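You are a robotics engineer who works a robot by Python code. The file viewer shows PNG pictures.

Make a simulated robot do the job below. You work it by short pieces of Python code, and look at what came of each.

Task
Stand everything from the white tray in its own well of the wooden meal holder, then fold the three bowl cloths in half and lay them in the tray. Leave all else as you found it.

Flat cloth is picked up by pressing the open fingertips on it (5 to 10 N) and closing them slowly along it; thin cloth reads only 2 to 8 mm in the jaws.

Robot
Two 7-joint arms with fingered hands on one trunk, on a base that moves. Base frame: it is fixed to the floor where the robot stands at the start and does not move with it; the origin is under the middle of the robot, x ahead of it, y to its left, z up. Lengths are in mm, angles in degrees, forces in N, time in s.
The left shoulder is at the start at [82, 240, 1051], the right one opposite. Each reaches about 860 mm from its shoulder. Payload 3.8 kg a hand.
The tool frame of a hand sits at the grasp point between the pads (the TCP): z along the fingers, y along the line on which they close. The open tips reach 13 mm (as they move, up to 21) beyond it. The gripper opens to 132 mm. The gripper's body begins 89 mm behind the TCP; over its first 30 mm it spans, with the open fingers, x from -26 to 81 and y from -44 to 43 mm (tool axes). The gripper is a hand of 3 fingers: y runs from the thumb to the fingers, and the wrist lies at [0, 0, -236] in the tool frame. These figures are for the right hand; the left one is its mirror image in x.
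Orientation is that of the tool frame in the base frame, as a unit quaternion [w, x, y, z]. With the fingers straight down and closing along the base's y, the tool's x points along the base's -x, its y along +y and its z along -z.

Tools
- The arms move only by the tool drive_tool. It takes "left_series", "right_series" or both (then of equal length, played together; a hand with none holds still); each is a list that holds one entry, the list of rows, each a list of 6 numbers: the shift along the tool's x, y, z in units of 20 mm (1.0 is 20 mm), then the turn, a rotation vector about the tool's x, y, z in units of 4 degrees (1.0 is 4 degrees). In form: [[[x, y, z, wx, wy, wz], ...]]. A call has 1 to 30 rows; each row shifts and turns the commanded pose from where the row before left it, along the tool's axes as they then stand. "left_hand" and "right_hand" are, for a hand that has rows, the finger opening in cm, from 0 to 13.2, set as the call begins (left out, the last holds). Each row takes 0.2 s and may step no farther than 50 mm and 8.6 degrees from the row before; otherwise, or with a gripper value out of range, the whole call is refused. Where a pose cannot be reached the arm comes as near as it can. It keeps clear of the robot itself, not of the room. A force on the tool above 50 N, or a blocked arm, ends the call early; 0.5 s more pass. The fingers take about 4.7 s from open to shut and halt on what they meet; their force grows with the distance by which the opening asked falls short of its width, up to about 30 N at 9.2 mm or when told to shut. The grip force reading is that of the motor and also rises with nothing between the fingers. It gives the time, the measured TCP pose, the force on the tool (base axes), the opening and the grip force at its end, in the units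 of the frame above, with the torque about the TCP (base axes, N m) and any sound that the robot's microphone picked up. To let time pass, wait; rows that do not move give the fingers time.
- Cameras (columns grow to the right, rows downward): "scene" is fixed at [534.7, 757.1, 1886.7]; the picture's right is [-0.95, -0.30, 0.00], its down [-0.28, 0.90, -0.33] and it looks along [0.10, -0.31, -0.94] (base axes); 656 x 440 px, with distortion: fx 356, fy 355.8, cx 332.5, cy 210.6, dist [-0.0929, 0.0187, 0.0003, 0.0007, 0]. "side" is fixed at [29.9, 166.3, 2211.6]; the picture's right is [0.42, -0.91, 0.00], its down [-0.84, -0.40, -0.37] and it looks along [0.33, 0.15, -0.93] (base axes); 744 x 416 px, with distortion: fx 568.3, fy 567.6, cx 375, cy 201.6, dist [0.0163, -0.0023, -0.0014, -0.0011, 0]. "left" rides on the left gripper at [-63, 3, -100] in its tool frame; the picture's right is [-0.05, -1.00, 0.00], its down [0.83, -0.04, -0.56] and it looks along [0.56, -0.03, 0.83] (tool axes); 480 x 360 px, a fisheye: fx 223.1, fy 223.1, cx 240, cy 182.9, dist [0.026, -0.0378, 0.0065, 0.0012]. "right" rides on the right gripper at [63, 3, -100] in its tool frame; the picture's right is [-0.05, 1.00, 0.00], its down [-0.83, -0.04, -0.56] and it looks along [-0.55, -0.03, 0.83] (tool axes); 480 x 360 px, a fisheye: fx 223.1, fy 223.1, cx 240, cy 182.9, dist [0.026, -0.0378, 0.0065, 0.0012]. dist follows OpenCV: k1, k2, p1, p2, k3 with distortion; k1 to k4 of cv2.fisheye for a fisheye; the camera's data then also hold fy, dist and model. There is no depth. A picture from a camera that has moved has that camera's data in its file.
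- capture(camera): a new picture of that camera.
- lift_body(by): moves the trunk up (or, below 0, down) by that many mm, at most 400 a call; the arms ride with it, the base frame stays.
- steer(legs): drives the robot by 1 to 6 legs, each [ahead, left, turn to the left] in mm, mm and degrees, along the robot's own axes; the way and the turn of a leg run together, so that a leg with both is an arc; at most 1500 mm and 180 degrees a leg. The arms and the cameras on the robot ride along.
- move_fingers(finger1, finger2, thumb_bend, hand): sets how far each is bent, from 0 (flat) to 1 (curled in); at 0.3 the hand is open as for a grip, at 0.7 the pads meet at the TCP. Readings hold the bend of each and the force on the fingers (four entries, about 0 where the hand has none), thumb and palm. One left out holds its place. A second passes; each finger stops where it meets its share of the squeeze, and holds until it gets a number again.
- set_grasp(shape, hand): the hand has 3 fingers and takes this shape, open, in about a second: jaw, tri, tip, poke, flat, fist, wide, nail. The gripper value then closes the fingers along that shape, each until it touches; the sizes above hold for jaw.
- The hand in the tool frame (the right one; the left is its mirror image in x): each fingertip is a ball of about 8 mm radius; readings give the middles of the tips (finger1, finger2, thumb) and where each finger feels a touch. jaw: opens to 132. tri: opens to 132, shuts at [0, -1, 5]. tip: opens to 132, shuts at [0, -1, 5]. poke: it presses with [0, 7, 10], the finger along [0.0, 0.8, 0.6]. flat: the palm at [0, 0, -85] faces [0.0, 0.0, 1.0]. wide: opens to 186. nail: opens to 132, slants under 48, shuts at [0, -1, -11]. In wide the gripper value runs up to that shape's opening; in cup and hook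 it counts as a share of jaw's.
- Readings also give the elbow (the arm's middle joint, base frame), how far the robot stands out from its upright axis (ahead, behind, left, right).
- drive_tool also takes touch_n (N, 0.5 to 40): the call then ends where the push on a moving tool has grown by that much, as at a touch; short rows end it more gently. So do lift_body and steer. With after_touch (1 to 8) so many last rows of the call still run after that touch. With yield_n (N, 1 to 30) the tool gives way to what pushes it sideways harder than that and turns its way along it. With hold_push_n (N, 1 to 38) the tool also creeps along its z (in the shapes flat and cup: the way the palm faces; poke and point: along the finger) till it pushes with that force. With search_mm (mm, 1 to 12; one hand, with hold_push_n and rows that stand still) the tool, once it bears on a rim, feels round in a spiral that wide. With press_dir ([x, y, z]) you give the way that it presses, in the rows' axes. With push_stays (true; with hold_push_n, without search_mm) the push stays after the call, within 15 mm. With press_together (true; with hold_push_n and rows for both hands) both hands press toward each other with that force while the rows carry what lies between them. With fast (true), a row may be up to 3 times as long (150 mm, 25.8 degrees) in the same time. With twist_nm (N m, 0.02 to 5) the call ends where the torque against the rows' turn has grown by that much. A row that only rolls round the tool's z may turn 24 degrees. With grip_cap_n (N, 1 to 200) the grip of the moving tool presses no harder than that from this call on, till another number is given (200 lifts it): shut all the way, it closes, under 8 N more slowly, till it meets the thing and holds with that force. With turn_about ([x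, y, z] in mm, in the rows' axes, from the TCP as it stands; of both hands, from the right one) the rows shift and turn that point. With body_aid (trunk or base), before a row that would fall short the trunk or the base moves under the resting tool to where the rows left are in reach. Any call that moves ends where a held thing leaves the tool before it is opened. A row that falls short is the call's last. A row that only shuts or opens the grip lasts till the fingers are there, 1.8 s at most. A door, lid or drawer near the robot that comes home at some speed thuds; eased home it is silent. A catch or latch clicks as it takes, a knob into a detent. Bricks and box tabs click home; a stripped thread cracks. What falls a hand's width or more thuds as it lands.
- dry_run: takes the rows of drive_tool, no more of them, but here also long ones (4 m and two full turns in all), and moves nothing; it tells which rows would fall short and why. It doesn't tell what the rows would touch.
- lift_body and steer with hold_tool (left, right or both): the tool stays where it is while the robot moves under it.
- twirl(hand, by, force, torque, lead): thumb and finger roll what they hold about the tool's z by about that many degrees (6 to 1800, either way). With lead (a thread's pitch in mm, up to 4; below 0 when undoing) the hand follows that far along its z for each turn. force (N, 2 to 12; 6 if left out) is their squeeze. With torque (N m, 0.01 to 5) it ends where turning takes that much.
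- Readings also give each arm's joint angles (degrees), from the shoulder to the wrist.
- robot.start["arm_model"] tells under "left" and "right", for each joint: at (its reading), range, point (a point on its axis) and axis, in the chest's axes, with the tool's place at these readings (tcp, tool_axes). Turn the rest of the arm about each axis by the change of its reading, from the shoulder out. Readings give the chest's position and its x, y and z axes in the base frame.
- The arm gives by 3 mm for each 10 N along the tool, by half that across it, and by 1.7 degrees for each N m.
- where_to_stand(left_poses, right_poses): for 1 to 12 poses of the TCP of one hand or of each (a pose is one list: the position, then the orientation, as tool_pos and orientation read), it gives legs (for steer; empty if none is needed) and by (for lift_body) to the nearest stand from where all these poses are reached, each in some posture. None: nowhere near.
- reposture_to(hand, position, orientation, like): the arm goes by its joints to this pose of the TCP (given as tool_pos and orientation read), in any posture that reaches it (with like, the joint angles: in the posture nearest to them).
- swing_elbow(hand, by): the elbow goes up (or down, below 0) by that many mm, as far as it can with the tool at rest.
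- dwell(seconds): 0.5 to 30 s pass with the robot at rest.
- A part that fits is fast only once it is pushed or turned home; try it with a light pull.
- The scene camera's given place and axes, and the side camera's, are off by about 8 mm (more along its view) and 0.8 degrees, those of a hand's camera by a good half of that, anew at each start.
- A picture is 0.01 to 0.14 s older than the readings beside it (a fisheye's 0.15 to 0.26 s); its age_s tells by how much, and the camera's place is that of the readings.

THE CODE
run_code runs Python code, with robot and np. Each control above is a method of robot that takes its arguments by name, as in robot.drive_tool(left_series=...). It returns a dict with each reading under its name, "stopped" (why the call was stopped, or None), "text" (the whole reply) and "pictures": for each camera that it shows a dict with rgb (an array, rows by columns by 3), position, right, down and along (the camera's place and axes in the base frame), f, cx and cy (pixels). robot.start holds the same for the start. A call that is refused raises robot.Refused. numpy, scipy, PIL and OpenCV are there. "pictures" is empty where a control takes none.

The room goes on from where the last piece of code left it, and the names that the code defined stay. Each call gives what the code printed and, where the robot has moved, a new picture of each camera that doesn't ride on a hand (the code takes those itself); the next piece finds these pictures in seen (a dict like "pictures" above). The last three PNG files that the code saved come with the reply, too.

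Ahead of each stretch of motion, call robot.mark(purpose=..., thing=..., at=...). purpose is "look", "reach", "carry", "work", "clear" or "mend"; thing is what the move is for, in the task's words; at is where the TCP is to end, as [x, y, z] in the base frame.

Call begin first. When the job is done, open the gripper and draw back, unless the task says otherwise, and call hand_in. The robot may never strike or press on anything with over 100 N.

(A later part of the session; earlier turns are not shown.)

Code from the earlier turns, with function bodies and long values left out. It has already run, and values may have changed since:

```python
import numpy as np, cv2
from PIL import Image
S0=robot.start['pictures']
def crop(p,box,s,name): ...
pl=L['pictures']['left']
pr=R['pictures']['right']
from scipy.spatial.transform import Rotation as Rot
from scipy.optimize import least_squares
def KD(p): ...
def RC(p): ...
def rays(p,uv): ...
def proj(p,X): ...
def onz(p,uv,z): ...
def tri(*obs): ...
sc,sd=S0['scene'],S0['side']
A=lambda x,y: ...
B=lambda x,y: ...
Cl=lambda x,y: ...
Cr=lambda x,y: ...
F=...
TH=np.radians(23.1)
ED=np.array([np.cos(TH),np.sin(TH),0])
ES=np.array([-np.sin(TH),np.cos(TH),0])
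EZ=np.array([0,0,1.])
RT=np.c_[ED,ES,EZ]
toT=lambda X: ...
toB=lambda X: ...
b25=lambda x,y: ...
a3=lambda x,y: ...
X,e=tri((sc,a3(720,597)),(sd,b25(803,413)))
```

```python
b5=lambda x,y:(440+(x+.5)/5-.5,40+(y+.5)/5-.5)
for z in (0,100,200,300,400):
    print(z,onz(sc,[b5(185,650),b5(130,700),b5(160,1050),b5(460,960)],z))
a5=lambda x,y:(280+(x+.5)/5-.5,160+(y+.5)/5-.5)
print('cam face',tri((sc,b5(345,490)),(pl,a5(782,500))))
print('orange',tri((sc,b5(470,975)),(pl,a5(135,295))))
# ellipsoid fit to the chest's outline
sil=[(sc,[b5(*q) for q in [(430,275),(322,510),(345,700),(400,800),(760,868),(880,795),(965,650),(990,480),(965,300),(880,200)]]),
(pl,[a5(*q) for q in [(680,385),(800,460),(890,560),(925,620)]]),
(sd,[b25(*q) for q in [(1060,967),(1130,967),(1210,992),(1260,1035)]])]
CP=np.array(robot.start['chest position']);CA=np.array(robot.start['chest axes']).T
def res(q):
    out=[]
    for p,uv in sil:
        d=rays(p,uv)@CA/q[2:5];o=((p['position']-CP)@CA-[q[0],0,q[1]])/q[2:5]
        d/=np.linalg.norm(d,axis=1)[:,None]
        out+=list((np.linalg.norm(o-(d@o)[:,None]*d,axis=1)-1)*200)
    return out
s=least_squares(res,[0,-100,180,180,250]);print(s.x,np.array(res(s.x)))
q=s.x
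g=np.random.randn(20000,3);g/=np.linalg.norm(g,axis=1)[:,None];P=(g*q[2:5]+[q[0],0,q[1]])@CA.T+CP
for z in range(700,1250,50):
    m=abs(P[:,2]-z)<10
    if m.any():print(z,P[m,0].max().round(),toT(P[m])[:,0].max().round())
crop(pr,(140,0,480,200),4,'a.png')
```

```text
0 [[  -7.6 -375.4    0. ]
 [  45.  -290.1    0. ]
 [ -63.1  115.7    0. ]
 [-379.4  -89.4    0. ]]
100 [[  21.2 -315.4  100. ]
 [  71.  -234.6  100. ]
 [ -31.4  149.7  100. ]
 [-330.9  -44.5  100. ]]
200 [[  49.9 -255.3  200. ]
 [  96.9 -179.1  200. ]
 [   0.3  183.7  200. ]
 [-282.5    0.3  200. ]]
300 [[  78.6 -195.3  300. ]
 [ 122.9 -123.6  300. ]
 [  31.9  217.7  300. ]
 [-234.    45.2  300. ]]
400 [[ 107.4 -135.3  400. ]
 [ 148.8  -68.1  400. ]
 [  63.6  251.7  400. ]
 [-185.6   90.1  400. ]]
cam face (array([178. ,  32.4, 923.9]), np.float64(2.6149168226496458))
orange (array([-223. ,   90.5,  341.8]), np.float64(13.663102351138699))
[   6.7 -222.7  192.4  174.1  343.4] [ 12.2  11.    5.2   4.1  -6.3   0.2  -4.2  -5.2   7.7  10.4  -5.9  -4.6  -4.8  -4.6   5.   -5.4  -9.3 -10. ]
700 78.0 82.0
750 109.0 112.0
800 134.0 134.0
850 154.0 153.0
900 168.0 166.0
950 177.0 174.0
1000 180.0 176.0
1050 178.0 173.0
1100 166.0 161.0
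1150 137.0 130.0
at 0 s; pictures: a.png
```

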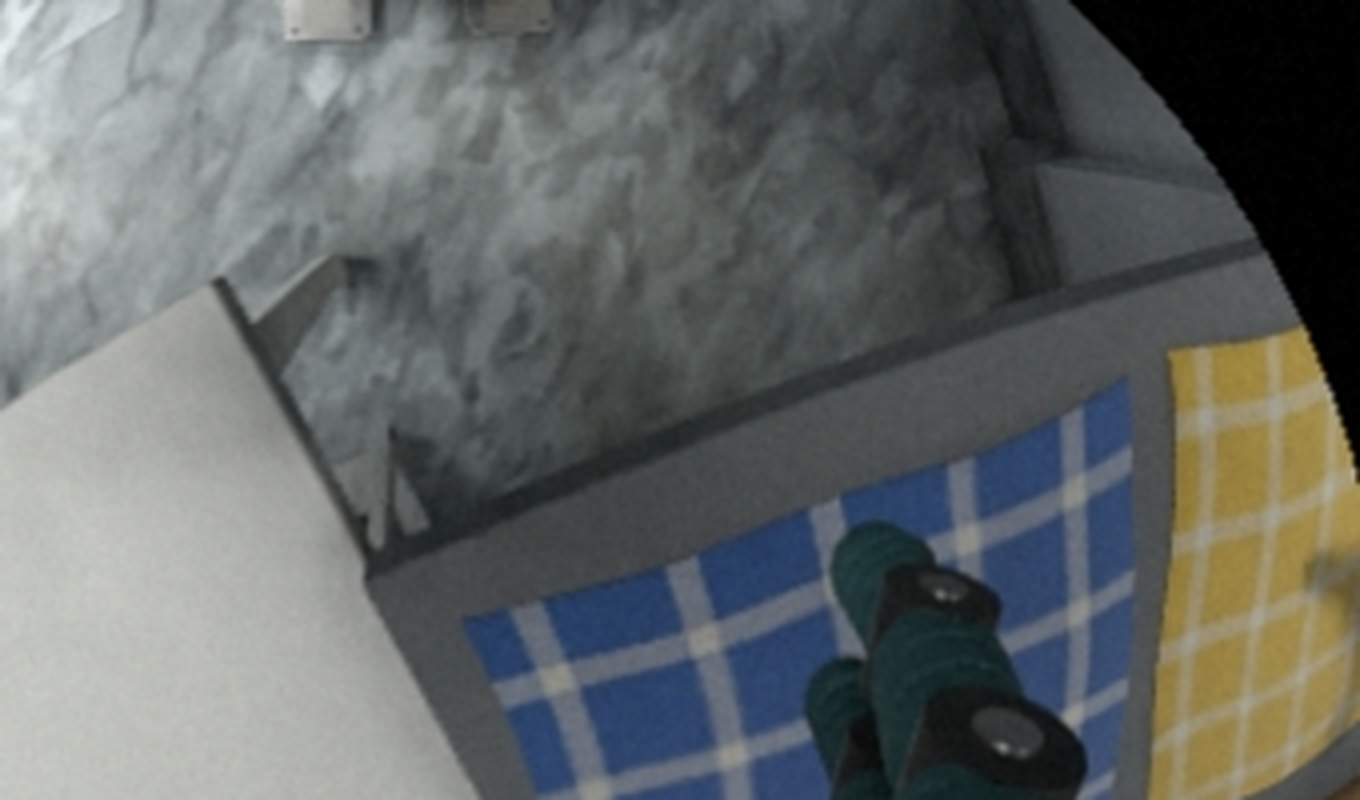

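```python
AM=robot.start['arm_model']
def qR(q): return Rot.from_quat([q[1],q[2],q[3],q[0]]).as_matrix()
def Rq(R):
    q=Rot.from_matrix(R).as_quat();return [float(q[3]),float(q[0]),float(q[1]),float(q[2])]
def rv(v): return Rot.from_rotvec(v).as_matrix()
def fk(h,q,CP,CA):
    m=AM[h];R=np.eye(3);t=np.zeros(3);pts=[]
    for i in range(7):
        a=np.array(m['axis'][i]);a=a/np.linalg.norm(a);p=np.array(m['point'][i])
        pts.append(R@p+t)
        Ri=rv(a*np.radians(q[i]-m['at'][i]));t=R@(p-Ri@p)+t;R=R@Ri
    tcp=R@np.array(m['tcp'])+t;Rt=R@np.array(m['tool_axes']).T
    return CA@tcp+CP,CA@Rt,np.array(pts)@CA.T+CP
print(fk('left',AM['left']['at'],CP,CA))
print(fk('right',AM['right']['at'],CP,CA)[0])
def Rz(a): return rv([0,0,np.radians(a)])
def ori(phi,tau=0,roll=0):
    # tool x toward table azimuth phi, fingers lean toward phi by tau; roll = lean about tool x
    R0=np.array([[1,0,0],[0,-1,0],[0,0,-1.]])
    return RT@Rz(phi)@R0@rv([0,np.radians(tau),0])@rv([np.radians(roll),0,0])
print(toT(ori(0,20).T)*100)
def chest_at(d,s,hd):
    R=Rz(hd);return toB([d,s,0])+R@CP,R@CA
def ik(h,P,R,q0,ch,w=0.02):
    rg=np.array(AM[h]['range'])
    def f(q):
        p,r,pts=fk(h,q,*ch)
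        return np.r_[p-P,np.degrees(Rot.from_matrix(r@R.T).as_rotvec())*3,w*(q-q0)]
    s=least_squares(f,np.clip(q0,rg[:,0]+3.1,rg[:,1]-3.1),bounds=(rg[:,0]+3,rg[:,1]-3))
    return s.x,np.linalg.norm(s.fun[:6]),fk(h,s.x,*ch)[2]
ch=chest_at(155,30,-10)
q=np.array(AM['left']['at'])
for phi in (157,120,90,60,30,0):
    q,e,pts=ik('left',toB([750,150,1000]),ori(phi),q,ch);print(phi,q,round(e,1),toT(pts[3]))
qn=q.copy()
for nm,P,phi in [('THU',(847,-160,900),-30),('FRI',(829,-81,900),-20),('wTREATS',(836,544,905),40),('wMON',(754,570,905),70),('wPILLS',(836,443,905),40),('DROPS',(707,-177,900),0),('THUup',(847,-160,990),-30),('wTRup',(836,544,990),40)]:
    for tau in (0,10,15):
        q,e,pts=ik('left',toB(P),ori(phi,tau),qn,ch);print(nm,tau,q,round(e,1),toT(pts[3]))
```

```text
(array([ 404. ,  455.2, 1003.1]), array([[-1., -0.,  0.],
       [-0.,  1.,  0.],
       [-0.,  0., -1.]]), array([[  62. ,  173.8, 1050.8],
       [  81.8,  239.9, 1050.8],
       [  82.7,  325.9, 1095.1],
       [ 113.6,  523.4, 1204. ],
       [ 211. ,  518.3, 1225.2],
       [ 402.6,  454.8, 1239.4],
       [ 402.9,  454.9, 1184.5]]))
[371.9 -38.8 999.6]
[[  94.     0.    34.2]
 [  -0.  -100.     0. ]
 [  34.2   -0.   -94. ]]
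157 [ 74.9 102.3 -21.9 102.7 -72.7 109.1 -50.1] 0.0 [ 598.2  385.1 1130.5]
120 [ 73.3 101.6 -19.7 102.5 -73.2 109.9 -86.8] 0.0 [ 599.7  384.4 1127.2]
90 [  71.9  100.9  -17.7  102.5  -73.6  110.6 -116.6] 0.0 [ 601.2  383.8 1123.9]
60 [  70.5  100.1  -15.6  102.4  -74.2  111.5 -146.3] 0.0 [ 603.   382.9 1119.9]
30 [  68.4   99.1  -12.1  105.5  -75.6  112.  -169. ] 17.0 [ 604.6  382.5 1114.6]
0 [  76.1   98.2  -18.4  118.1  -79.1  112.  -169. ] 87.8 [ 610.5  374.4 1117.4]
THU 0 [ 154.5   54.  -144.   102.4 -102.7   34.3 -169. ] 119.4 [ 620.2  125.4 1257.1]
THU 10 [ 154.4   54.5 -144.   102.5 -106.6   34.  -169. ] 92.7 [ 621.3  128.3 1256.4]
THU 15 [ 154.4   54.9 -144.   102.6 -108.6   33.9 -169. ] 79.3 [ 621.8  130.  1256. ]
FRI 0 [ 157.9   63.2 -144.   109.6  -96.8   44.  -169. ] 103.4 [ 621.5  178.7 1262.2]
FRI 10 [ 157.9   63.9 -144.   110.3 -101.4   44.  -169. ] 77.8 [ 622.   182.3 1261.5]
FRI 15 [ 157.9   64.3 -144.   110.7 -103.8   44.1 -169. ] 65.0 [ 622.3  184.6 1260.9]
wTREATS 0 [ -40.6  127.2  -36.2   30.3 -159.1  -82.7  -89.6] 0.3 [ 598.7  361.5 1151.4]
wTREATS 10 [ -16.7  137.2  -57.2   57.9 -158.   -60.1  -94.8] 0.1 [ 590.5  322.6 1213.1]
wTREATS 15 [ -14.4  141.3  -60.6   66.6 -153.9  -51.2  -98.4] 0.1 [ 587.8  305.  1228.9]
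wMON 0 [ 103.   140.6  -97.3   95.5  -89.9   72.4 -169. ] 87.4 [ 424.   474.5 1174.5]
wMON 10 [  85.7  140.6  -91.7   99.5  -90.    61.8 -169. ] 65.6 [ 430.3  455.4 1212.3]
wMON 15 [  78.1  140.8  -89.   100.9  -90.    57.4 -169. ] 54.0 [ 435.4  444.8 1227.4]
wPILLS 0 [  45.5  138.3  -60.8  109.5  -90.3   39.2 -169. ] 107.2 [ 491.5  388.8 1262.5]
wPILLS 10 [  30.7  144.   -57.6  110.5  -91.1   25.5 -169. ] 80.3 [ 500.7  349.5 1287.1]
wPILLS 15 [  30.6  144.   -57.4  110.3  -92.4   25.9 -169. ] 66.6 [ 501.   349.2 1287.1]
DROPS 0 [ 112.8   54.3  -66.4   90.8  -89.9   97.1 -169. ] 24.7 [ 678.   124.7 1093. ]
DROPS 10 [ 122.    55.8  -80.4   94.8  -90.1   89.9 -169. ] 8.9 [ 672.1  123.5 1133.1]
DROPS 15 [ 122.8   55.5  -81.6   96.4  -93.    90.1 -169. ] 0.6 [ 671.1  121.  1136.1]
THUup 0 [ 164.4   56.4 -144.   104.7  -98.4   39.4 -169. ] 138.7 [ 595.4  149.3 1294. ]
THUup 10 [ 164.3   57.  -144.   105.1 -102.8   39.1 -169. ] 112.5 [ 596.6  152.3 1293. ]
THUup 15 [ 164.2   57.3 -144.   105.3 -105.    38.9 -169. ] 99.4 [ 597.3  154.2 1292.4]
wTRup 0 [  47.5  144.   -70.4  103.8  -97.3   33.  -169. ] 146.4 [ 465.8  385.  1280.6]
wTRup 10 [  46.2  144.   -70.8  103.3 -100.8   31.  -169. ] 119.8 [ 468.1  382.8 1281.3]
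wTRup 15 [  46.2  144.   -71.   103.2 -102.5   30.7 -169. ] 106.5 [ 468.   382.9 1281.2]
at 0 s; pictures: none, as the robot has not moved
```

```python
def o2(al,tau=10): return ori(al+180,-tau)
qn=np.array([74.9,102.3,-21.9,102.7,-72.7,109.1,-50.1])
for nm,P,al,tau in [('THU',(847,-160,900),-30,10),('FRI',(829,-81,900),-20,10),('SUN',(752,89,900),0,10),('wTREATS',(836,544,905),40,10),('wMON',(754,570,905),-65,-12),('MON',(842,-17,900),-65,-12),('wTUE',(754,513,905),40,10),('wPILLS',(836,443,905),20,10),('DROPS',(707,-177,900),0,10)]:
    for dz in (0,90):
        q,e,pts=ik('left',toB(P)+[0,0,dz],o2(al,tau),qn,ch);print(nm,dz,q,round(e,1),toT(pts[3]),toT(pts[5]))
ST=dict(robot.start)
def upd(r):
    ST.update({k:v for k,v in r.items() if k not in('pictures',)});return r
def pose(h='left'): return np.array(ST[h+'_tool_pos'],float),qR(ST[h+'_orientation'])
def rep(r,hs=('left',)):
    print('t',r.get('clock'),'stopped:',r['stopped'],'chest',r.get('chest position'), {k:v for k,v in r.items() if 'sound' in k or 'heard' in k})
    for h in hs:
        P,R=pose(h)
        print(' ',h,'T',toT(P),'z-axis',toT(R[:,2])*100,'camaz',round(np.degrees(np.arctan2(*(toT(R[:,0])[1::-1]*(-1 if h=='left' else 1)))),1),'F',toT(r[h+'_force']),'w',r[h+'_grip_width'],'gf',r[h+'_finger_force'],r[h+'_finger forces'],'\n    elbow',toT(r[h+'_elbow']),'q',r[h+'_joint angles'])
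def to_rows(P0,R0,poses):
    rows=[]
    for P,R in poses:
        rows.append([float(x) for x in np.r_[R0.T@(P-P0)/20,np.degrees(Rot.from_matrix(R0.T@R).as_rotvec())/4]]);P0,R0=P,R
    return rows
def slerp(Ra,Rb,t): return Ra@rv(Rot.from_matrix(Ra.T@Rb).as_rotvec()*t)
def dense(wps,blend=40):
    # wps: [(P,R),...] -> fine path with rounded corners
    out=[];n=len(wps)
    def mix(a,b,t): return (a[0]+(b[0]-a[0])*t,slerp(a[1],b[1],t))
    bl=blend if hasattr(blend,'__len__') else [blend]*n
    cur=wps[0]
    for i in range(1,n):
        if i<n-1:
            la=np.linalg.norm(wps[i][0]-wps[i-1][0]);lb=np.linalg.norm(wps[i+1][0]-wps[i][0])
            a=mix(wps[i],wps[i-1],min(bl[i]/max(la,1e-6),0.5 if i>1 else .9));b=mix(wps[i],wps[i+1],min(bl[i]/max(lb,1e-6),0.5 if i<n-2 else .9))
            out+=[mix(cur,a,t) for t in np.linspace(0,1,30,endpoint=False)]
            out+=[mix(mix(a,wps[i],t),mix(wps[i],b,t),t) for t in np.linspace(0,1,30,endpoint=False)]
            cur=b
        else: out+=[mix(cur,wps[i],t) for t in np.linspace(0,1,31)]
    return out
def cost(D,v,w):
    return np.r_[0,np.cumsum([max(np.linalg.norm(b[0]-a[0])/v,np.degrees(Rot.from_matrix(a[1].T@b[1]).magnitude())/w,1e-9) for a,b in zip(D,D[1:])])]
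def prof(n,ease=True):
    s=np.ones(n)
    if ease and n>=5: s[0]=s[-1]=.4;s[1]=s[-2]=.8
    elif ease and n>=3: s[0]=s[-1]=.6
    return np.cumsum(s)
def nrows(c,ease=True):
    n=1
    while prof(n,ease)[-1]<c: n+=1
    return n
def sample(D,c,n,ease=True):
    u=prof(n,ease);u=u/u[-1]*c[-1];out=[]
    for x in u:
        i=min(np.searchsorted(c,x,side='right')-1,len(D)-2);t=np.clip((x-c[i])/(c[i+1]-c[i]),0,1)
        out.append((D[i][0]+(D[i+1][0]-D[i][0])*t,slerp(D[i][1],D[i+1][1],t)))
    return out
def plan(h,wps,v=40,w=7,blend=40,n=None,nmin=1,ease=True,start=None):
    s=start or pose(h);D=dense([s]+[(toB(P),R) for P,R in wps],blend);c=cost(D,v,w)
    n=n or max(nrows(c[-1],ease),nmin)
    return to_rows(*s,sample(D,c,n,ease))
LOG=[]
def go(h,wps,v=40,w=7,blend=40,n=None,nmin=1,ease=True,hand=None,still=0,show=True,**kw):
    rows=plan(h,wps,v,w,blend,n,nmin,ease)+[[0.]*6]*still
    a={h+'_series':[rows]}
    if hand is not None:a[h+'_hand']=hand
    r=upd(robot.drive_tool(**a,**kw));LOG.append(r['text'])
    if show:rep(r,(h,))
    return r
def mark(p,t,at): robot.mark(purpose=p,thing=t,at=[round(float(x),1) for x in toB(at)])
PICS=[]
def cap(h='left',tag=''):
    p=dict(robot.capture(camera=h)['pictures'][h]);p['tag']=tag;p['cam']=h
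    if h in('left','right'):p['tool']=pose(h);p['tips']=np.array(ST[h+'_fingertips']);p['w']=ST[h+'_grip_width']
    PICS.append(p);return p
pl=cap('left','start');pr=cap('right','start')
```

```text
THU 0 [ 104.9   50.1  -49.6   64.5 -108.2   98.5  -53.2] 0.0 [ 677.5  116.3 1054.4] [ 811.5 -139.4 1132.8]
THU 90 [ 115.4   49.4  -49.7   57.2 -106.2  105.7  -56.6] 0.0 [ 671.1   97.9 1106.6] [ 811.5 -139.4 1222.8]
FRI 0 [  95.6   62.3  -43.3   83.8 -105.6  102.5  -38.6] 0.0 [ 682.2  196.7 1041.7] [ 790.5  -66.9 1132.8]
FRI 90 [ 106.7   62.   -43.1   77.8 -102.5  110.9  -40.9] 0.0 [ 682.5  177.7 1088.6] [ 790.5  -66.9 1222.8]
SUN 0 [ 68.6  94.3 -26.5 116.8 -90.   95.6 -13.6] 0.0 [ 619.1  370.1 1087. ] [ 711.    89.1 1132.8]
SUN 90 [ 83.   92.8 -25.4 111.  -84.1 109.4 -15. ] 0.0 [ 629.2  351.6 1105. ] [ 711.    89.1 1222.8]
wTREATS 0 [ 67.6 123.6 -78.8  60.7 -52.   67.8 -62.3] 0.0 [ 523.8  426.7 1186.5] [ 804.5  517.7 1137.8]
wTREATS 90 [ 73.8 123.5 -65.9  51.  -64.   85.6 -63. ] 0.0 [ 522.3  426.2 1189.4] [ 804.5  517.7 1227.8]
wMON 0 [  79.3  128.9  -88.4   68.4  -63.1   78.3 -164.4] 0.0 [ 493.7  441.1 1193.7] [ 774.8  525.4 1136.2]
wMON 90 [  82.7  129.7  -75.    60.1  -71.2   95.1 -167.4] 0.0 [ 489.3  440.7 1198.5] [ 774.8  525.4 1226.2]
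MON 0 [106.9  61.6 -60.4  62.5 -94.5 112.  -97.2] 0.0 [ 683.   172.1 1080.5] [ 862.8  -61.5 1131.2]
MON 90 [ 127.2   62.7  -83.6   55.2  -79.6  112.  -101.4] 0.1 [ 668.9  158.4 1161.8] [ 862.8  -61.5 1221.2]
wTUE 0 [ 82.2 139.9 -88.6  89.5 -62.2  63.3 -49.8] 0.0 [ 436.8  450.  1218.4] [ 722.5  486.7 1137.8]
wTUE 90 [ 88.  141.5 -77.1  82.6 -66.1  81.6 -50.8] 0.0 [ 425.4  454.6 1215.9] [ 722.5  486.7 1227.8]
wPILLS 0 [ 71.3 127.7 -72.4  80.6 -60.   65.3 -63.5] 0.0 [ 505.4  429.5 1202.3] [ 797.4  429.  1137.8]
wPILLS 90 [ 77.4 128.3 -62.1  73.2 -65.2  82.7 -64.3] 0.0 [ 499.2  431.8 1204.6] [ 797.4  429.  1227.8]
DROPS 0 [ 101.7   46.7  -47.7   91.9 -107.6  111.4    3.7] 0.0 [ 673.6  104.7 1032.1] [ 666.  -176.9 1132.8]
DROPS 90 [116.8  50.5 -55.2  86.4 -95.3 112.    3.2] 0.0 [ 671.1  101.3 1113. ] [ 666.  -176.9 1222.8]
at 0 s; pictures: none, as the robot has not moved
```

```python
mark('reach','SUN tube',(732,192,1003))
r=upd(robot.steer(legs=[[123,97,-10]]));print(r['text'])
rep(r,('left','right'))
print(toT(list(r['robot x, y, heading'][:2])+[0]))
p1=cap('left','aftersteer');p1r=cap('right','aftersteer')
Image.fromarray(np.hstack([p1['rgb'],p1r['rgb']])).resize((1920,720),Image.LANCZOS).save('c.png')
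```

```text
clock: 1.9
left_tool_pos: [607.2, 464.4, 1002.6]
left_orientation: [0.003, 0.085, 0.996, 0.001]
left_force: [-0.1, -0.2, 0.2]
left_wrist_torque: [0.03, -0.02, 0.01]
left_grip_width: 131.8
left_finger_force: 0.1
left_shape: jaw
left_bend: [0.3, 0.3, 0.3]
left_finger forces: [0.0, 0.0, 0.0, 0.0, 0.1, 0.0]
left_fingertips: [[-12.5, 73.6, 4.1], [11.9, 74.0, 5.5], [0.6, -74.3, 4.0]]
left_joint angles: [58.4, 121.3, -20.0, 103.8, -60.9, 93.7, -71.4]
left_elbow: [333.1, 582.0, 1204.0]
right_tool_pos: [489.8, -16.7, 999.3]
right_orientation: [-0.001, 0.091, 0.996, 0.003]
right_force: [0.1, 0.4, -0.1]
right_wrist_torque: [-0.06, 0.02, -0.01]
right_grip_width: 131.8
right_finger_force: 0.1
right_shape: jaw
right_bend: [0.3, 0.3, 0.3]
right_finger forces: [0.0, 0.0, 0.1, 0.0, 0.0, 0.0]
right_fingertips: [[11.6, 74.0, 4.8], [-11.7, 73.9, 4.3], [-0.8, -74.4, 4.4]]
right_joint angles: [132.2, 53.1, -66.5, 116.2, 115.4, -96.7, 6.3]
right_elbow: [442.1, -309.0, 1187.1]
trunk travel left (down, up): [-361.0, 120.0]
robot x, y, heading: [129.9, 84.8, -9.9]
stands out: [490.0, 280.0, 600.0, 400.0]
chest position: [174.1, 78.3, 1060.4]
chest axes: [[0.8685, -0.1531, -0.4714], [0.1734, 0.9848, -0.0002], [0.4643, -0.0816, 0.8819]]
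t 1.9 stopped: None chest [174.1, 78.3, 1060.4] {}
  left T [ 740.7  188.9 1002.6] z-axis [   0.6   -0.1 -100. ] camaz -32.9 F [-0.2 -0.1  0.2] w 131.8 gf 0.1 [0.0, 0.0, 0.0, 0.0, 0.1, 0.0] 
    elbow [ 534.7  404.6 1204. ] q [58.4, 121.3, -20.0, 103.8, -60.9, 93.7, -71.4]
  right T [ 444.  -207.5  999.3] z-axis [   0.1    0.6 -100. ] camaz 146.5 F [ 0.2  0.3 -0.1] w 131.8 gf 0.1 [0.0, 0.0, 0.1, 0.0, 0.0, 0.0] 
    elbow [ 285.4 -457.7 1187.1] q [132.2, 53.1, -66.5, 116.2, 115.4, -96.7, 6.3]
[152.8  27.    0. ]
at 2 s; pictures: scene, side, c.png
```

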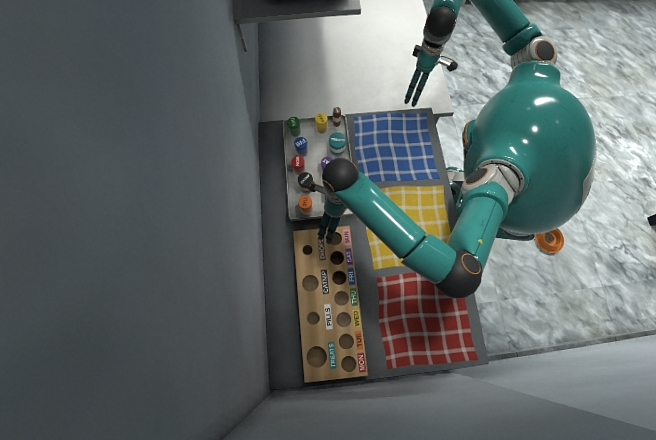

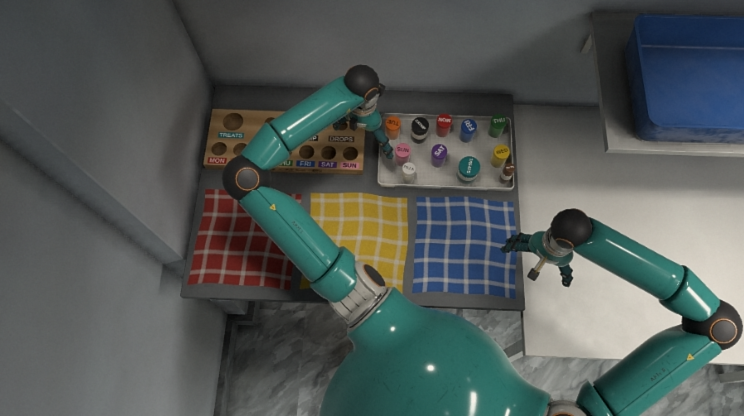

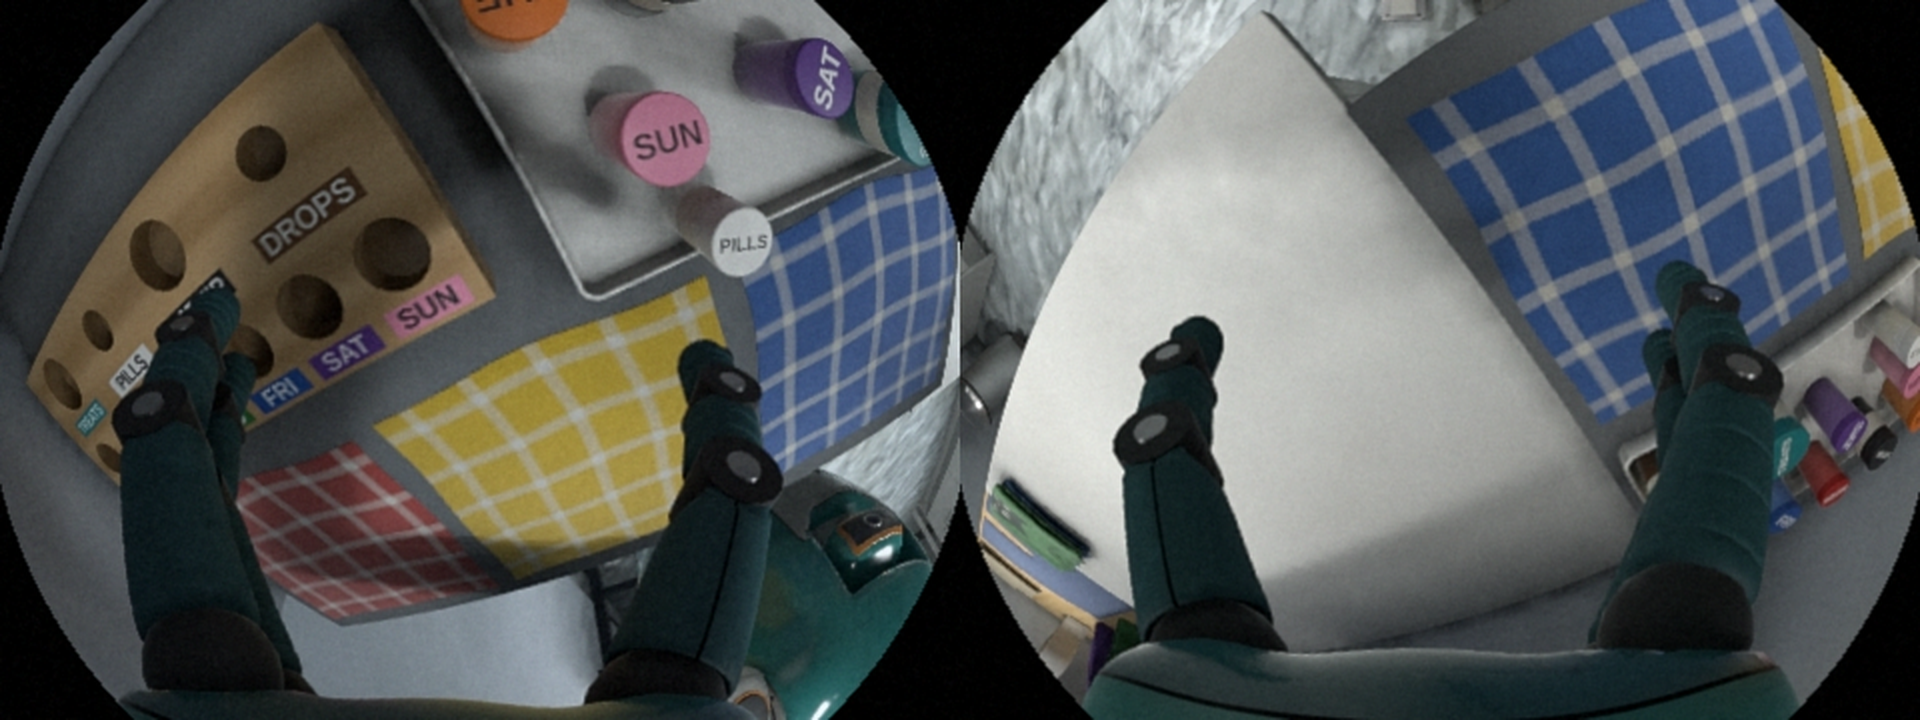

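```python
from scipy.ndimage import map_coordinates, gaussian_filter
S1=dict(seen)
def circ(c,r,n=60):
    a=np.linspace(0,2*np.pi,n,endpoint=False);return np.array(c)+r*np.c_[np.cos(a),np.sin(a),0*a]
def view(p,name,s=3,box=None,curves=(),pts=(),gamma=1.0,ret=False):
    im=p['rgb']
    if gamma!=1: im=(255*(im/255.)**gamma).astype(np.uint8)
    box=box or (0,0,im.shape[1],im.shape[0])
    im=cv2.resize(im[box[1]:box[3],box[0]:box[2]],None,fx=s,fy=s,interpolation=cv2.INTER_CUBIC).copy()
    f=lambda uv:((np.array(uv,float).reshape(-1,2)-box[:2]+.5)*s-.5)
    for c in curves:
        for u in f(c): cv2.circle(im,(int(round(u[0])),int(round(u[1]))),1,(0,255,0),-1)
    for c in pts:
        for u in f(c): cv2.circle(im,(int(round(u[0])),int(round(u[1]))),1,(255,0,0),-1)
    if ret: return im
    Image.fromarray(im).save(name)
def ballout(p,X,r):
    d=X-p['position'];L=np.linalg.norm(d);d/=L;e1=np.cross(d,[1,0,0.3]);e1/=np.linalg.norm(e1);e2=np.cross(d,e1)
    a=np.linspace(0,2*np.pi,40,endpoint=False)
    return proj(p,X+r/np.sqrt(1-(r/L)**2)*(np.outer(np.cos(a),e1)+np.outer(np.sin(a),e2)))
def tipc(p): return [ballout(p,p['tool'][0]+p['tool'][1]@t,8) for t in p['tips']]
IT={'TUE':(830,116,914,18),'CATNIP':(824,46,915,22),'MON':(842,-17,914,18),'FRI':(829,-81,914,18),'THU':(847,-160,914,18),'SUN':(752,89,914,18),'SAT':(752,-4,914,18),'WED':(758,-163,914,18),'PILLS':(697,74,919,15),'TREATS':(714,-80,913,26)}
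WL={'TREATS':(836.4,543.7,876,28),'PILLS':(836.4,443.2,876,17),'CATNIP':(836.4,347,876,24),'DROPS':(836.4,251.2,876,14)}
for i,k in enumerate('MON TUE WED THU FRI SAT SUN'.split()): WL[k]=(753.6,570-57.55*i,876,20.5)
cv=tipc(p1)+[proj(p1,toB(circ(v[:3],v[3]))) for v in list(IT.values())+list(WL.values())]
view(p1,'a.png',3.5,curves=cv,gamma=.7)
```

```text
at 2 s; pictures: a.png
```

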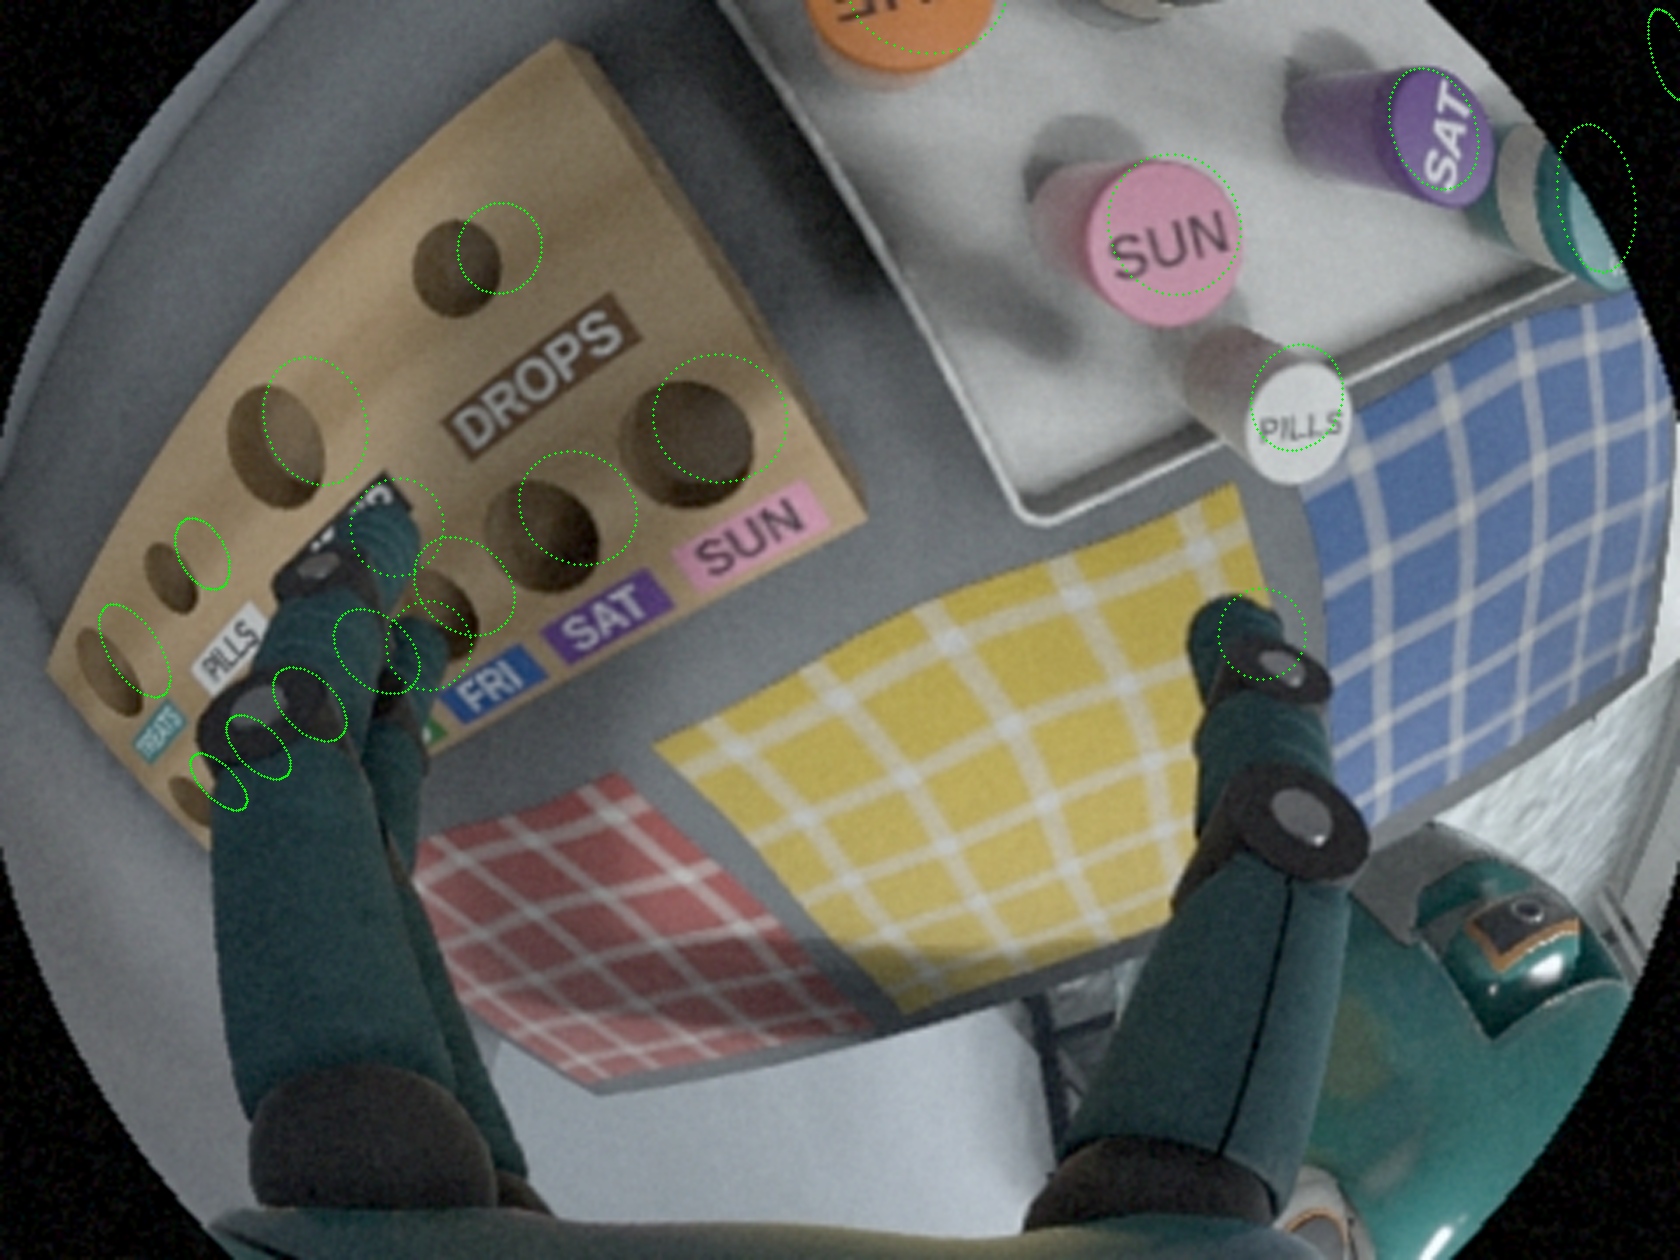

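```python
sc=dict(sc);sd=dict(sd);sc['cam']='scene';sd['cam']='side';sc['tag']='sc';sd['tag']='sd'
V=lambda x,y,s=3.5:((x+.5)/s-.5,(y+.5)/s-.5)
OBS=[]
def ob(p,name,uv,sig=0.6): OBS.append((p,name,np.array(uv,float),sig))
for k,v in F.items():
    if v and not k.startswith('tab') and not k.startswith('tray') and k!='DROPS': ob(sc,k,A(*v[0]));ob(sd,k,B(*v[1]))
ob(sc,'yel_fl',A(497,699));ob(sc,'red_fr',A(507,730));ob(sc,'blue_nr',A(706,72));ob(sd,'yel_nr',B(891,857));ob(sc,'red_nl',A(913,1060))
for k,uv in dict(yel_fl=(292,107),yel_nl=(449,449),red_nr=(425,461),red_fr=(261,136),yel_nr=(769,361),blue_nl=(793,346),red_fl=(54,298)).items(): ob(pl,k,Cl(*uv))
for k,uv in dict(yel_nr=(1826,175),blue_nl=(1805,188),blue_nr=(1472,309),blue_fr=(1566,528),yel_fr=(1812,426)).items(): ob(pr,k,Cr(*uv),.8)
for k,uv in dict(blue_nr=(1408,117),blue_fr=(1601,424),yel_fr=(1864,258)).items(): ob(p1r,k,Cr(*uv),.8)
for k,uv in dict(hold_fr=(556,40),hold_nr=(866,518),hold_fl=(47,668),yel_fl=(654,744),yel_fr=(1235,485),red_fr=(617,773),yel_nl=(905,1017),red_nr=(870,1026),
  wDROPS=(456,268),wCATNIP=(276,446),wPILLS=(171,578),wTREATS=(109,672),wSUN=(686,444),SUN=(1165,243),PILLS=(1298,423),SAT=(1443,138)).items(): ob(p1,k,V(*uv),.7)
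def adj(p,x6,y6=None):
    # x6: camera-frame shift / turn ; y6: world shift / turn of the tool
    R=RC(p);pos=p['position']+R@x6[:3];R=R@rv(np.radians(x6[3:]))
    if y6 is not None:
        Q=rv(np.radians(y6[3:]));pos=p['tool'][0]+Q@(pos-p['tool'][0])+y6[:3];R=Q@R
    q=dict(p);q.update(position=pos,right=R[:,0],down=R[:,1],along=R[:,2]);return q
TIPOBS=[]
def BA(verbose=True):
    global CAL,PT,POFF
    pics=[];[pics.append(o[0]) for o in OBS if not any(o[0] is q for q in pics)]
    names=sorted({o[1] for o in OBS});cnt={n:sum(o[1]==n for o in OBS) for n in names};names=[n for n in names if cnt[n]>1]
    cams=['scene','side','left','right'];hp=[p for p in pics if 'tool' in p]
    X0=[tri(*[(o[0],o[2]) for o in OBS if o[1]==n])[0] for n in names]
    ni={n:i for i,n in enumerate(names)};o0=24+6*len(hp)
    grp=[(p,[ni[o[1]] for o in OBS if o[0] is p and o[1] in ni],np.array([o[2] for o in OBS if o[0] is p and o[1] in ni]),np.array([o[3] for o in OBS if o[0] is p and o[1] in ni])) for p in pics]
    cl=[ni[n] for n in names if n[:3] in('yel','red','blu')];ho=[ni[n] for n in names if n[0]=='w' or n[:4]=='hold']
    def f(x,rp=False):
        X=x[o0:-2].reshape(-1,3);out=[]
        for p,idx,uv,sg in grp:
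            c=cams.index(p['cam']);y=None
            if 'tool' in p: j=[q is p for q in hp].index(True);y=x[24+6*j:30+6*j]
            e=(proj(adj(p,x[6*c:6*c+6],y),X[idx])-uv);out.append((e/sg[:,None]).ravel())
            if rp: print(p['cam'],p['tag'],len(idx),'rms',np.sqrt((e**2).mean()).round(2),'off',y,[(names[i],ee) for i,ee in zip(idx,e) if np.abs(ee).max()>1.5])
        for p,t,uv,sg in TIPOBS:
            c=cams.index(p['cam']);out.append((proj(adj(p,x[6*c:6*c+6]),p['tool'][0]+p['tool'][1]@t)[0]-uv)/sg)
        out+=[x[:12]/np.tile([6,6,10,.6,.6,.6],2),x[12:24]/np.tile([3.5,3.5,4.5,.4,.4,.4],2),x[24:o0]/np.tile([2,2,2,.2,.2,.2],len(hp)),(X[cl,2]-x[-2])/1.,(X[ho,2]-x[-1])/.3]
        return np.concatenate(out)
    x=np.r_[np.zeros(o0),np.ravel(X0),850,876]
    s=least_squares(f,x,loss='soft_l1',f_scale=2.,x_scale='jac',max_nfev=25);x=s.x
    CAL={c:x[6*i:6*i+6] for i,c in enumerate(cams)};PT={n:x[o0:-2].reshape(-1,3)[i] for n,i in ni.items()}
    POFF={p['tag']+p['cam']:x[24+6*j:30+6*j] for j,p in enumerate(hp)}
    if verbose: f(x,True);print(CAL,'cloth z',x[-2],'holder z',x[-1])
def cal(p,off=True):
    return adj(p,CAL[p['cam']],POFF.get(p.get('tag','')+p['cam']) if off else None)
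BA()
for n in PT: print(n,toT(PT[n]))
view(cal(p1),'a.png',6,box=(50,130,420,260),curves=tipc(cal(p1,False)),gamma=.6)
```

```text
scene sc 33 rms 0.17 off None []
side sd 31 rms 0.15 off None []
left start 7 rms 0.24 off [ 0.4 -0.2 -1.1 -0.   0.  -0.1] []
right start 5 rms 0.29 off [ 0.6  0.8 -0.2 -0.1 -0.1  0.1] []
right aftersteer 3 rms 0.17 off [-0.6 -0.3  0.7  0.   0.   0. ] []
left aftersteer 16 rms 0.27 off [-0.1 -0.8  0.2 -0.   0.   0.1] []
{'scene': array([ 2. ,  3.1, -1.9, -0. ,  0.2,  0.4]), 'side': array([-2.3, -1.9, -7. ,  0.1,  0.1,  0.1]), 'left': array([ 3.5, -2.6,  2.4, -0.1,  0.3,  0.2]), 'right': array([ 1.2,  1.1, -2.2, -0.2,  0.2, -0.6])} cloth z 859.2711627797188 holder z 887.6587250269549
CATNIP [821.1  49.5 925.9]
FRI [825.7 -77.6 923.8]
MON [839.  -14.2 923.7]
PILLS [695.2  76.9 929.6]
SAT [749.6  -0.3 924.2]
SUN [749.4  92.6 923. ]
THU [ 843.1 -156.2  922.7]
TREATS [710.9 -76.1 921.8]
TUE [827.3 118.7 919.4]
WED [ 754.8 -158.6  923.2]
blue_fl [646.6  53.  859.2]
blue_fr [ 640.9 -196.3  858.8]
blue_nl [395.8  61.9 859.1]
blue_nr [ 389.7 -187.   859. ]
hold_fl [871.9 603.7 887.7]
hold_fr [870.6 193.3 887.7]
hold_nl [707.3 604.8 887.6]
hold_nr [705.7 194.1 887.6]
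red_fl [648.2 599.2 859.7]
red_fr [644.1 349.4 859.3]
red_nr [392.7 358.4 859. ]
wCATNIP [834.9 348.3 887.6]
wDROPS [834.6 253.5 887.7]
wMON [754.1 570.7 887.7]
wPILLS [835.2 444.2 887.7]
wSUN [752.6 227.3 887.7]
wTHU [752.9 399.2 887.7]
wTREATS [835.8 543.9 887.7]
wTUE [753.2 513.7 887.7]
wWED [753.2 456.2 887.7]
yel_fl [649.4 325.4 859.2]
yel_fr [642.8  76.5 859.5]
yel_nl [397.3 335.1 859.2]
yel_nr [391.1  85.1 859.9]
at 2 s; pictures: none, as the robot has not moved
```

```python
import os
print(os.getcwd(),os.listdir('.'))
for k in IT: IT[k]=tuple(toT(PT[k]))+(IT[k][3],)
for k in WL:
    if 'w'+k in PT: WL[k]=tuple(toT(PT['w'+k]))+(WL[k][3],)
WL['FRI']=(752.8,341.9,887.7,20.5);WL['SAT']=(752.7,284.6,887.7,20.5)
q1=cal(p1)
cv=tipc(cal(p1,False))+[proj(q1,toB(circ(v[:3],v[3]))) for v in list(IT.values())+list(WL.values())]
view(p1,'v1.png',3.5,curves=cv,gamma=.7)
```

```text
/workdir/runs/start0 ['now.json', '.link', '.new', 'a.png', '.mark', 'c.png', '.shown', 'printed.txt', 'pics', 'b.png']
at 2 s; pictures: v1.png
```

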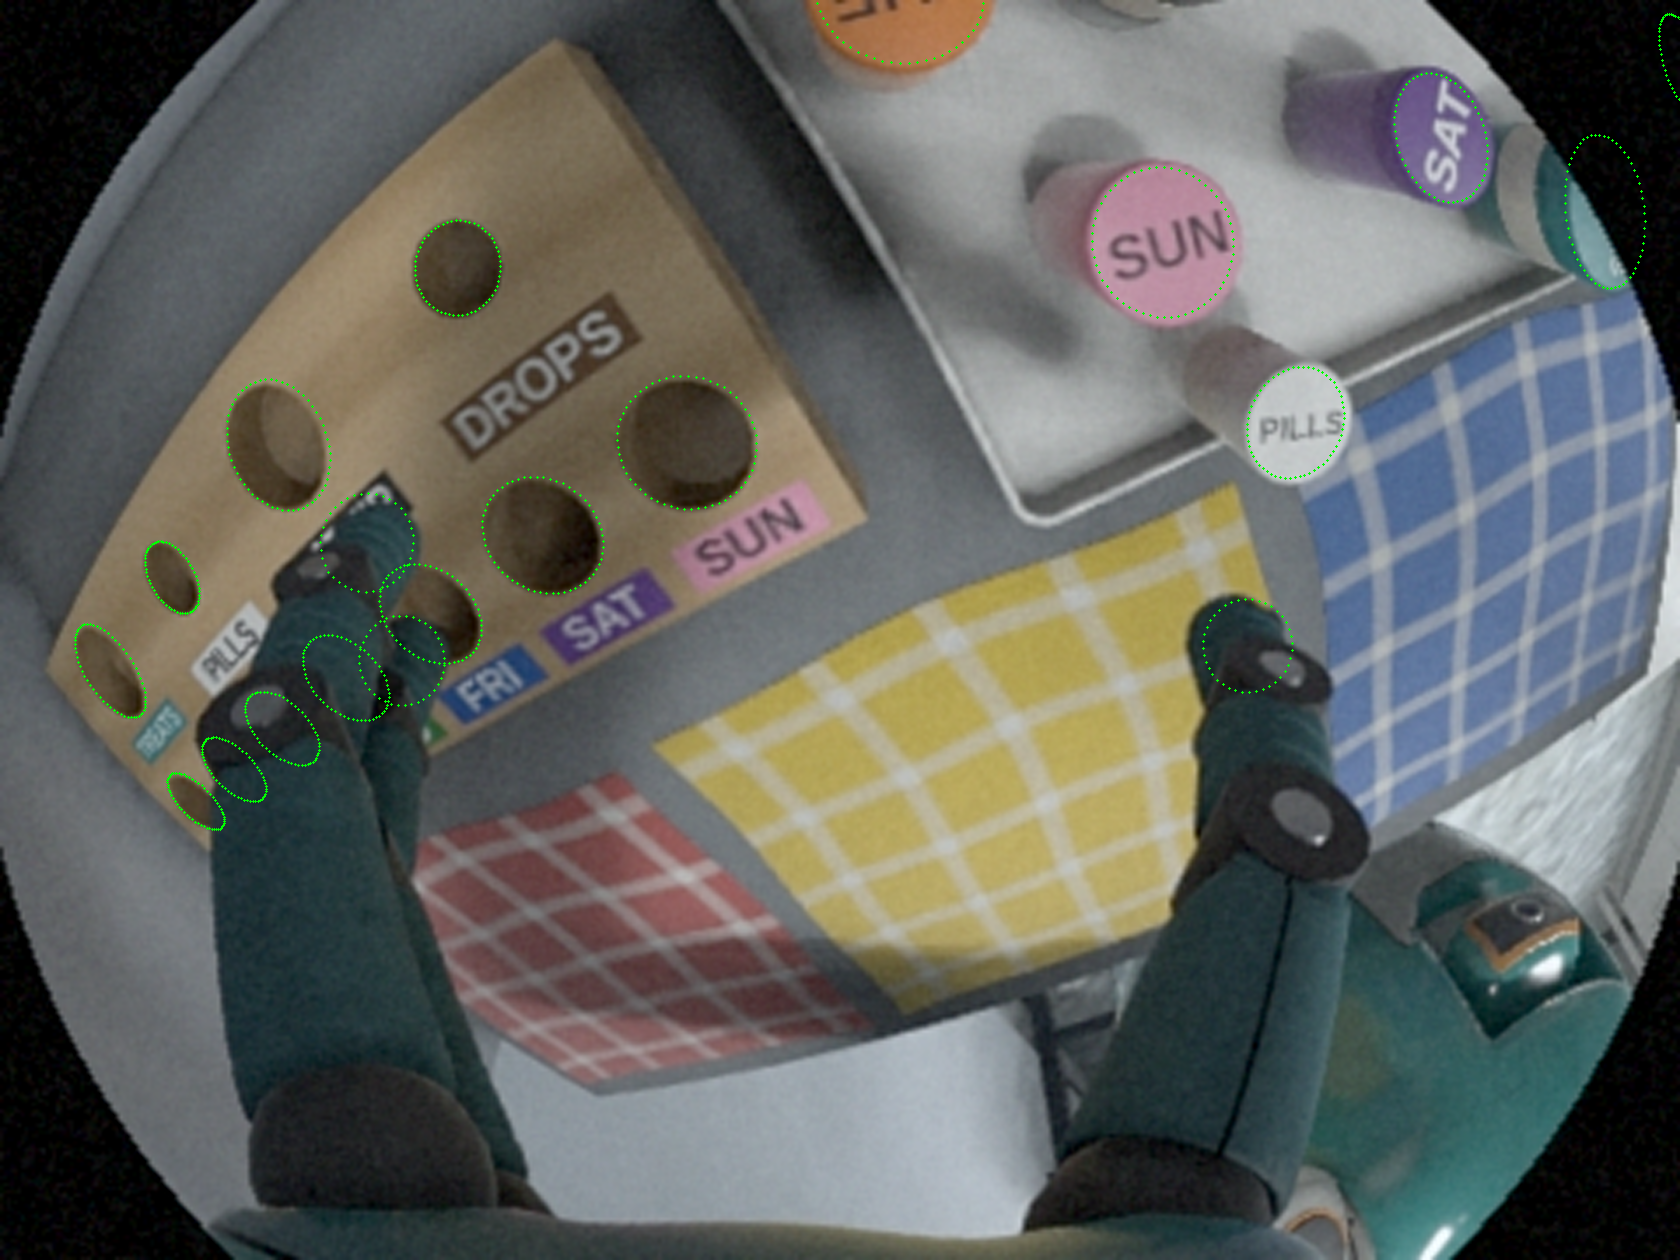

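```python
rows=plan('left',[((747,92.2,972),o2(5))],nmin=12)
print(robot.dry_run(left_series=[rows])['text'])
mark('reach','SUN tube',(747,92.2,915))
r=go('left',[((747,92.2,972),o2(5))],nmin=12,hand=5.6,still=2)
print(r['left_fingertips'],r['left_bend'])
p2=cap('left','hSUN');q=cal(p2)
cv=tipc(q)+[proj(q,toB(circ(v[:3],v[3]))) for v in list(IT.values())+list(WL.values())]
view(p2,'v1.png',3.5,curves=cv,gamma=.7)
```

```text
every row is in reach
left fingertips at the last pose, as now bent (base frame): [[627.0, 449.0, 970.0], [606.0, 438.0, 965.0], [686.0, 312.0, 969.0]]
t 4.7 stopped: None chest [173.9, 78.2, 1060.8] {}
  left T [747.3  92.1 973. ] z-axis [ 17.3   1.1 -98.5] camaz 4.9 F [-0.1 -0.3  0.2] w 55.7 gf 0.2 [0.0, 0.0, 0.1, 0.0, 0.0, 0.1] 
    elbow [ 621.6  358.9 1105. ] q [79.1, 94.4, -25.0, 113.3, -84.4, 106.5, -9.8]
[[-12.1, 35.6, 5.5], [12.3, 36.5, 6.2], [-0.1, -38.2, 5.0]] [0.53, 0.53, 0.53]
at 5 s; pictures: scene, side, v1.png
```

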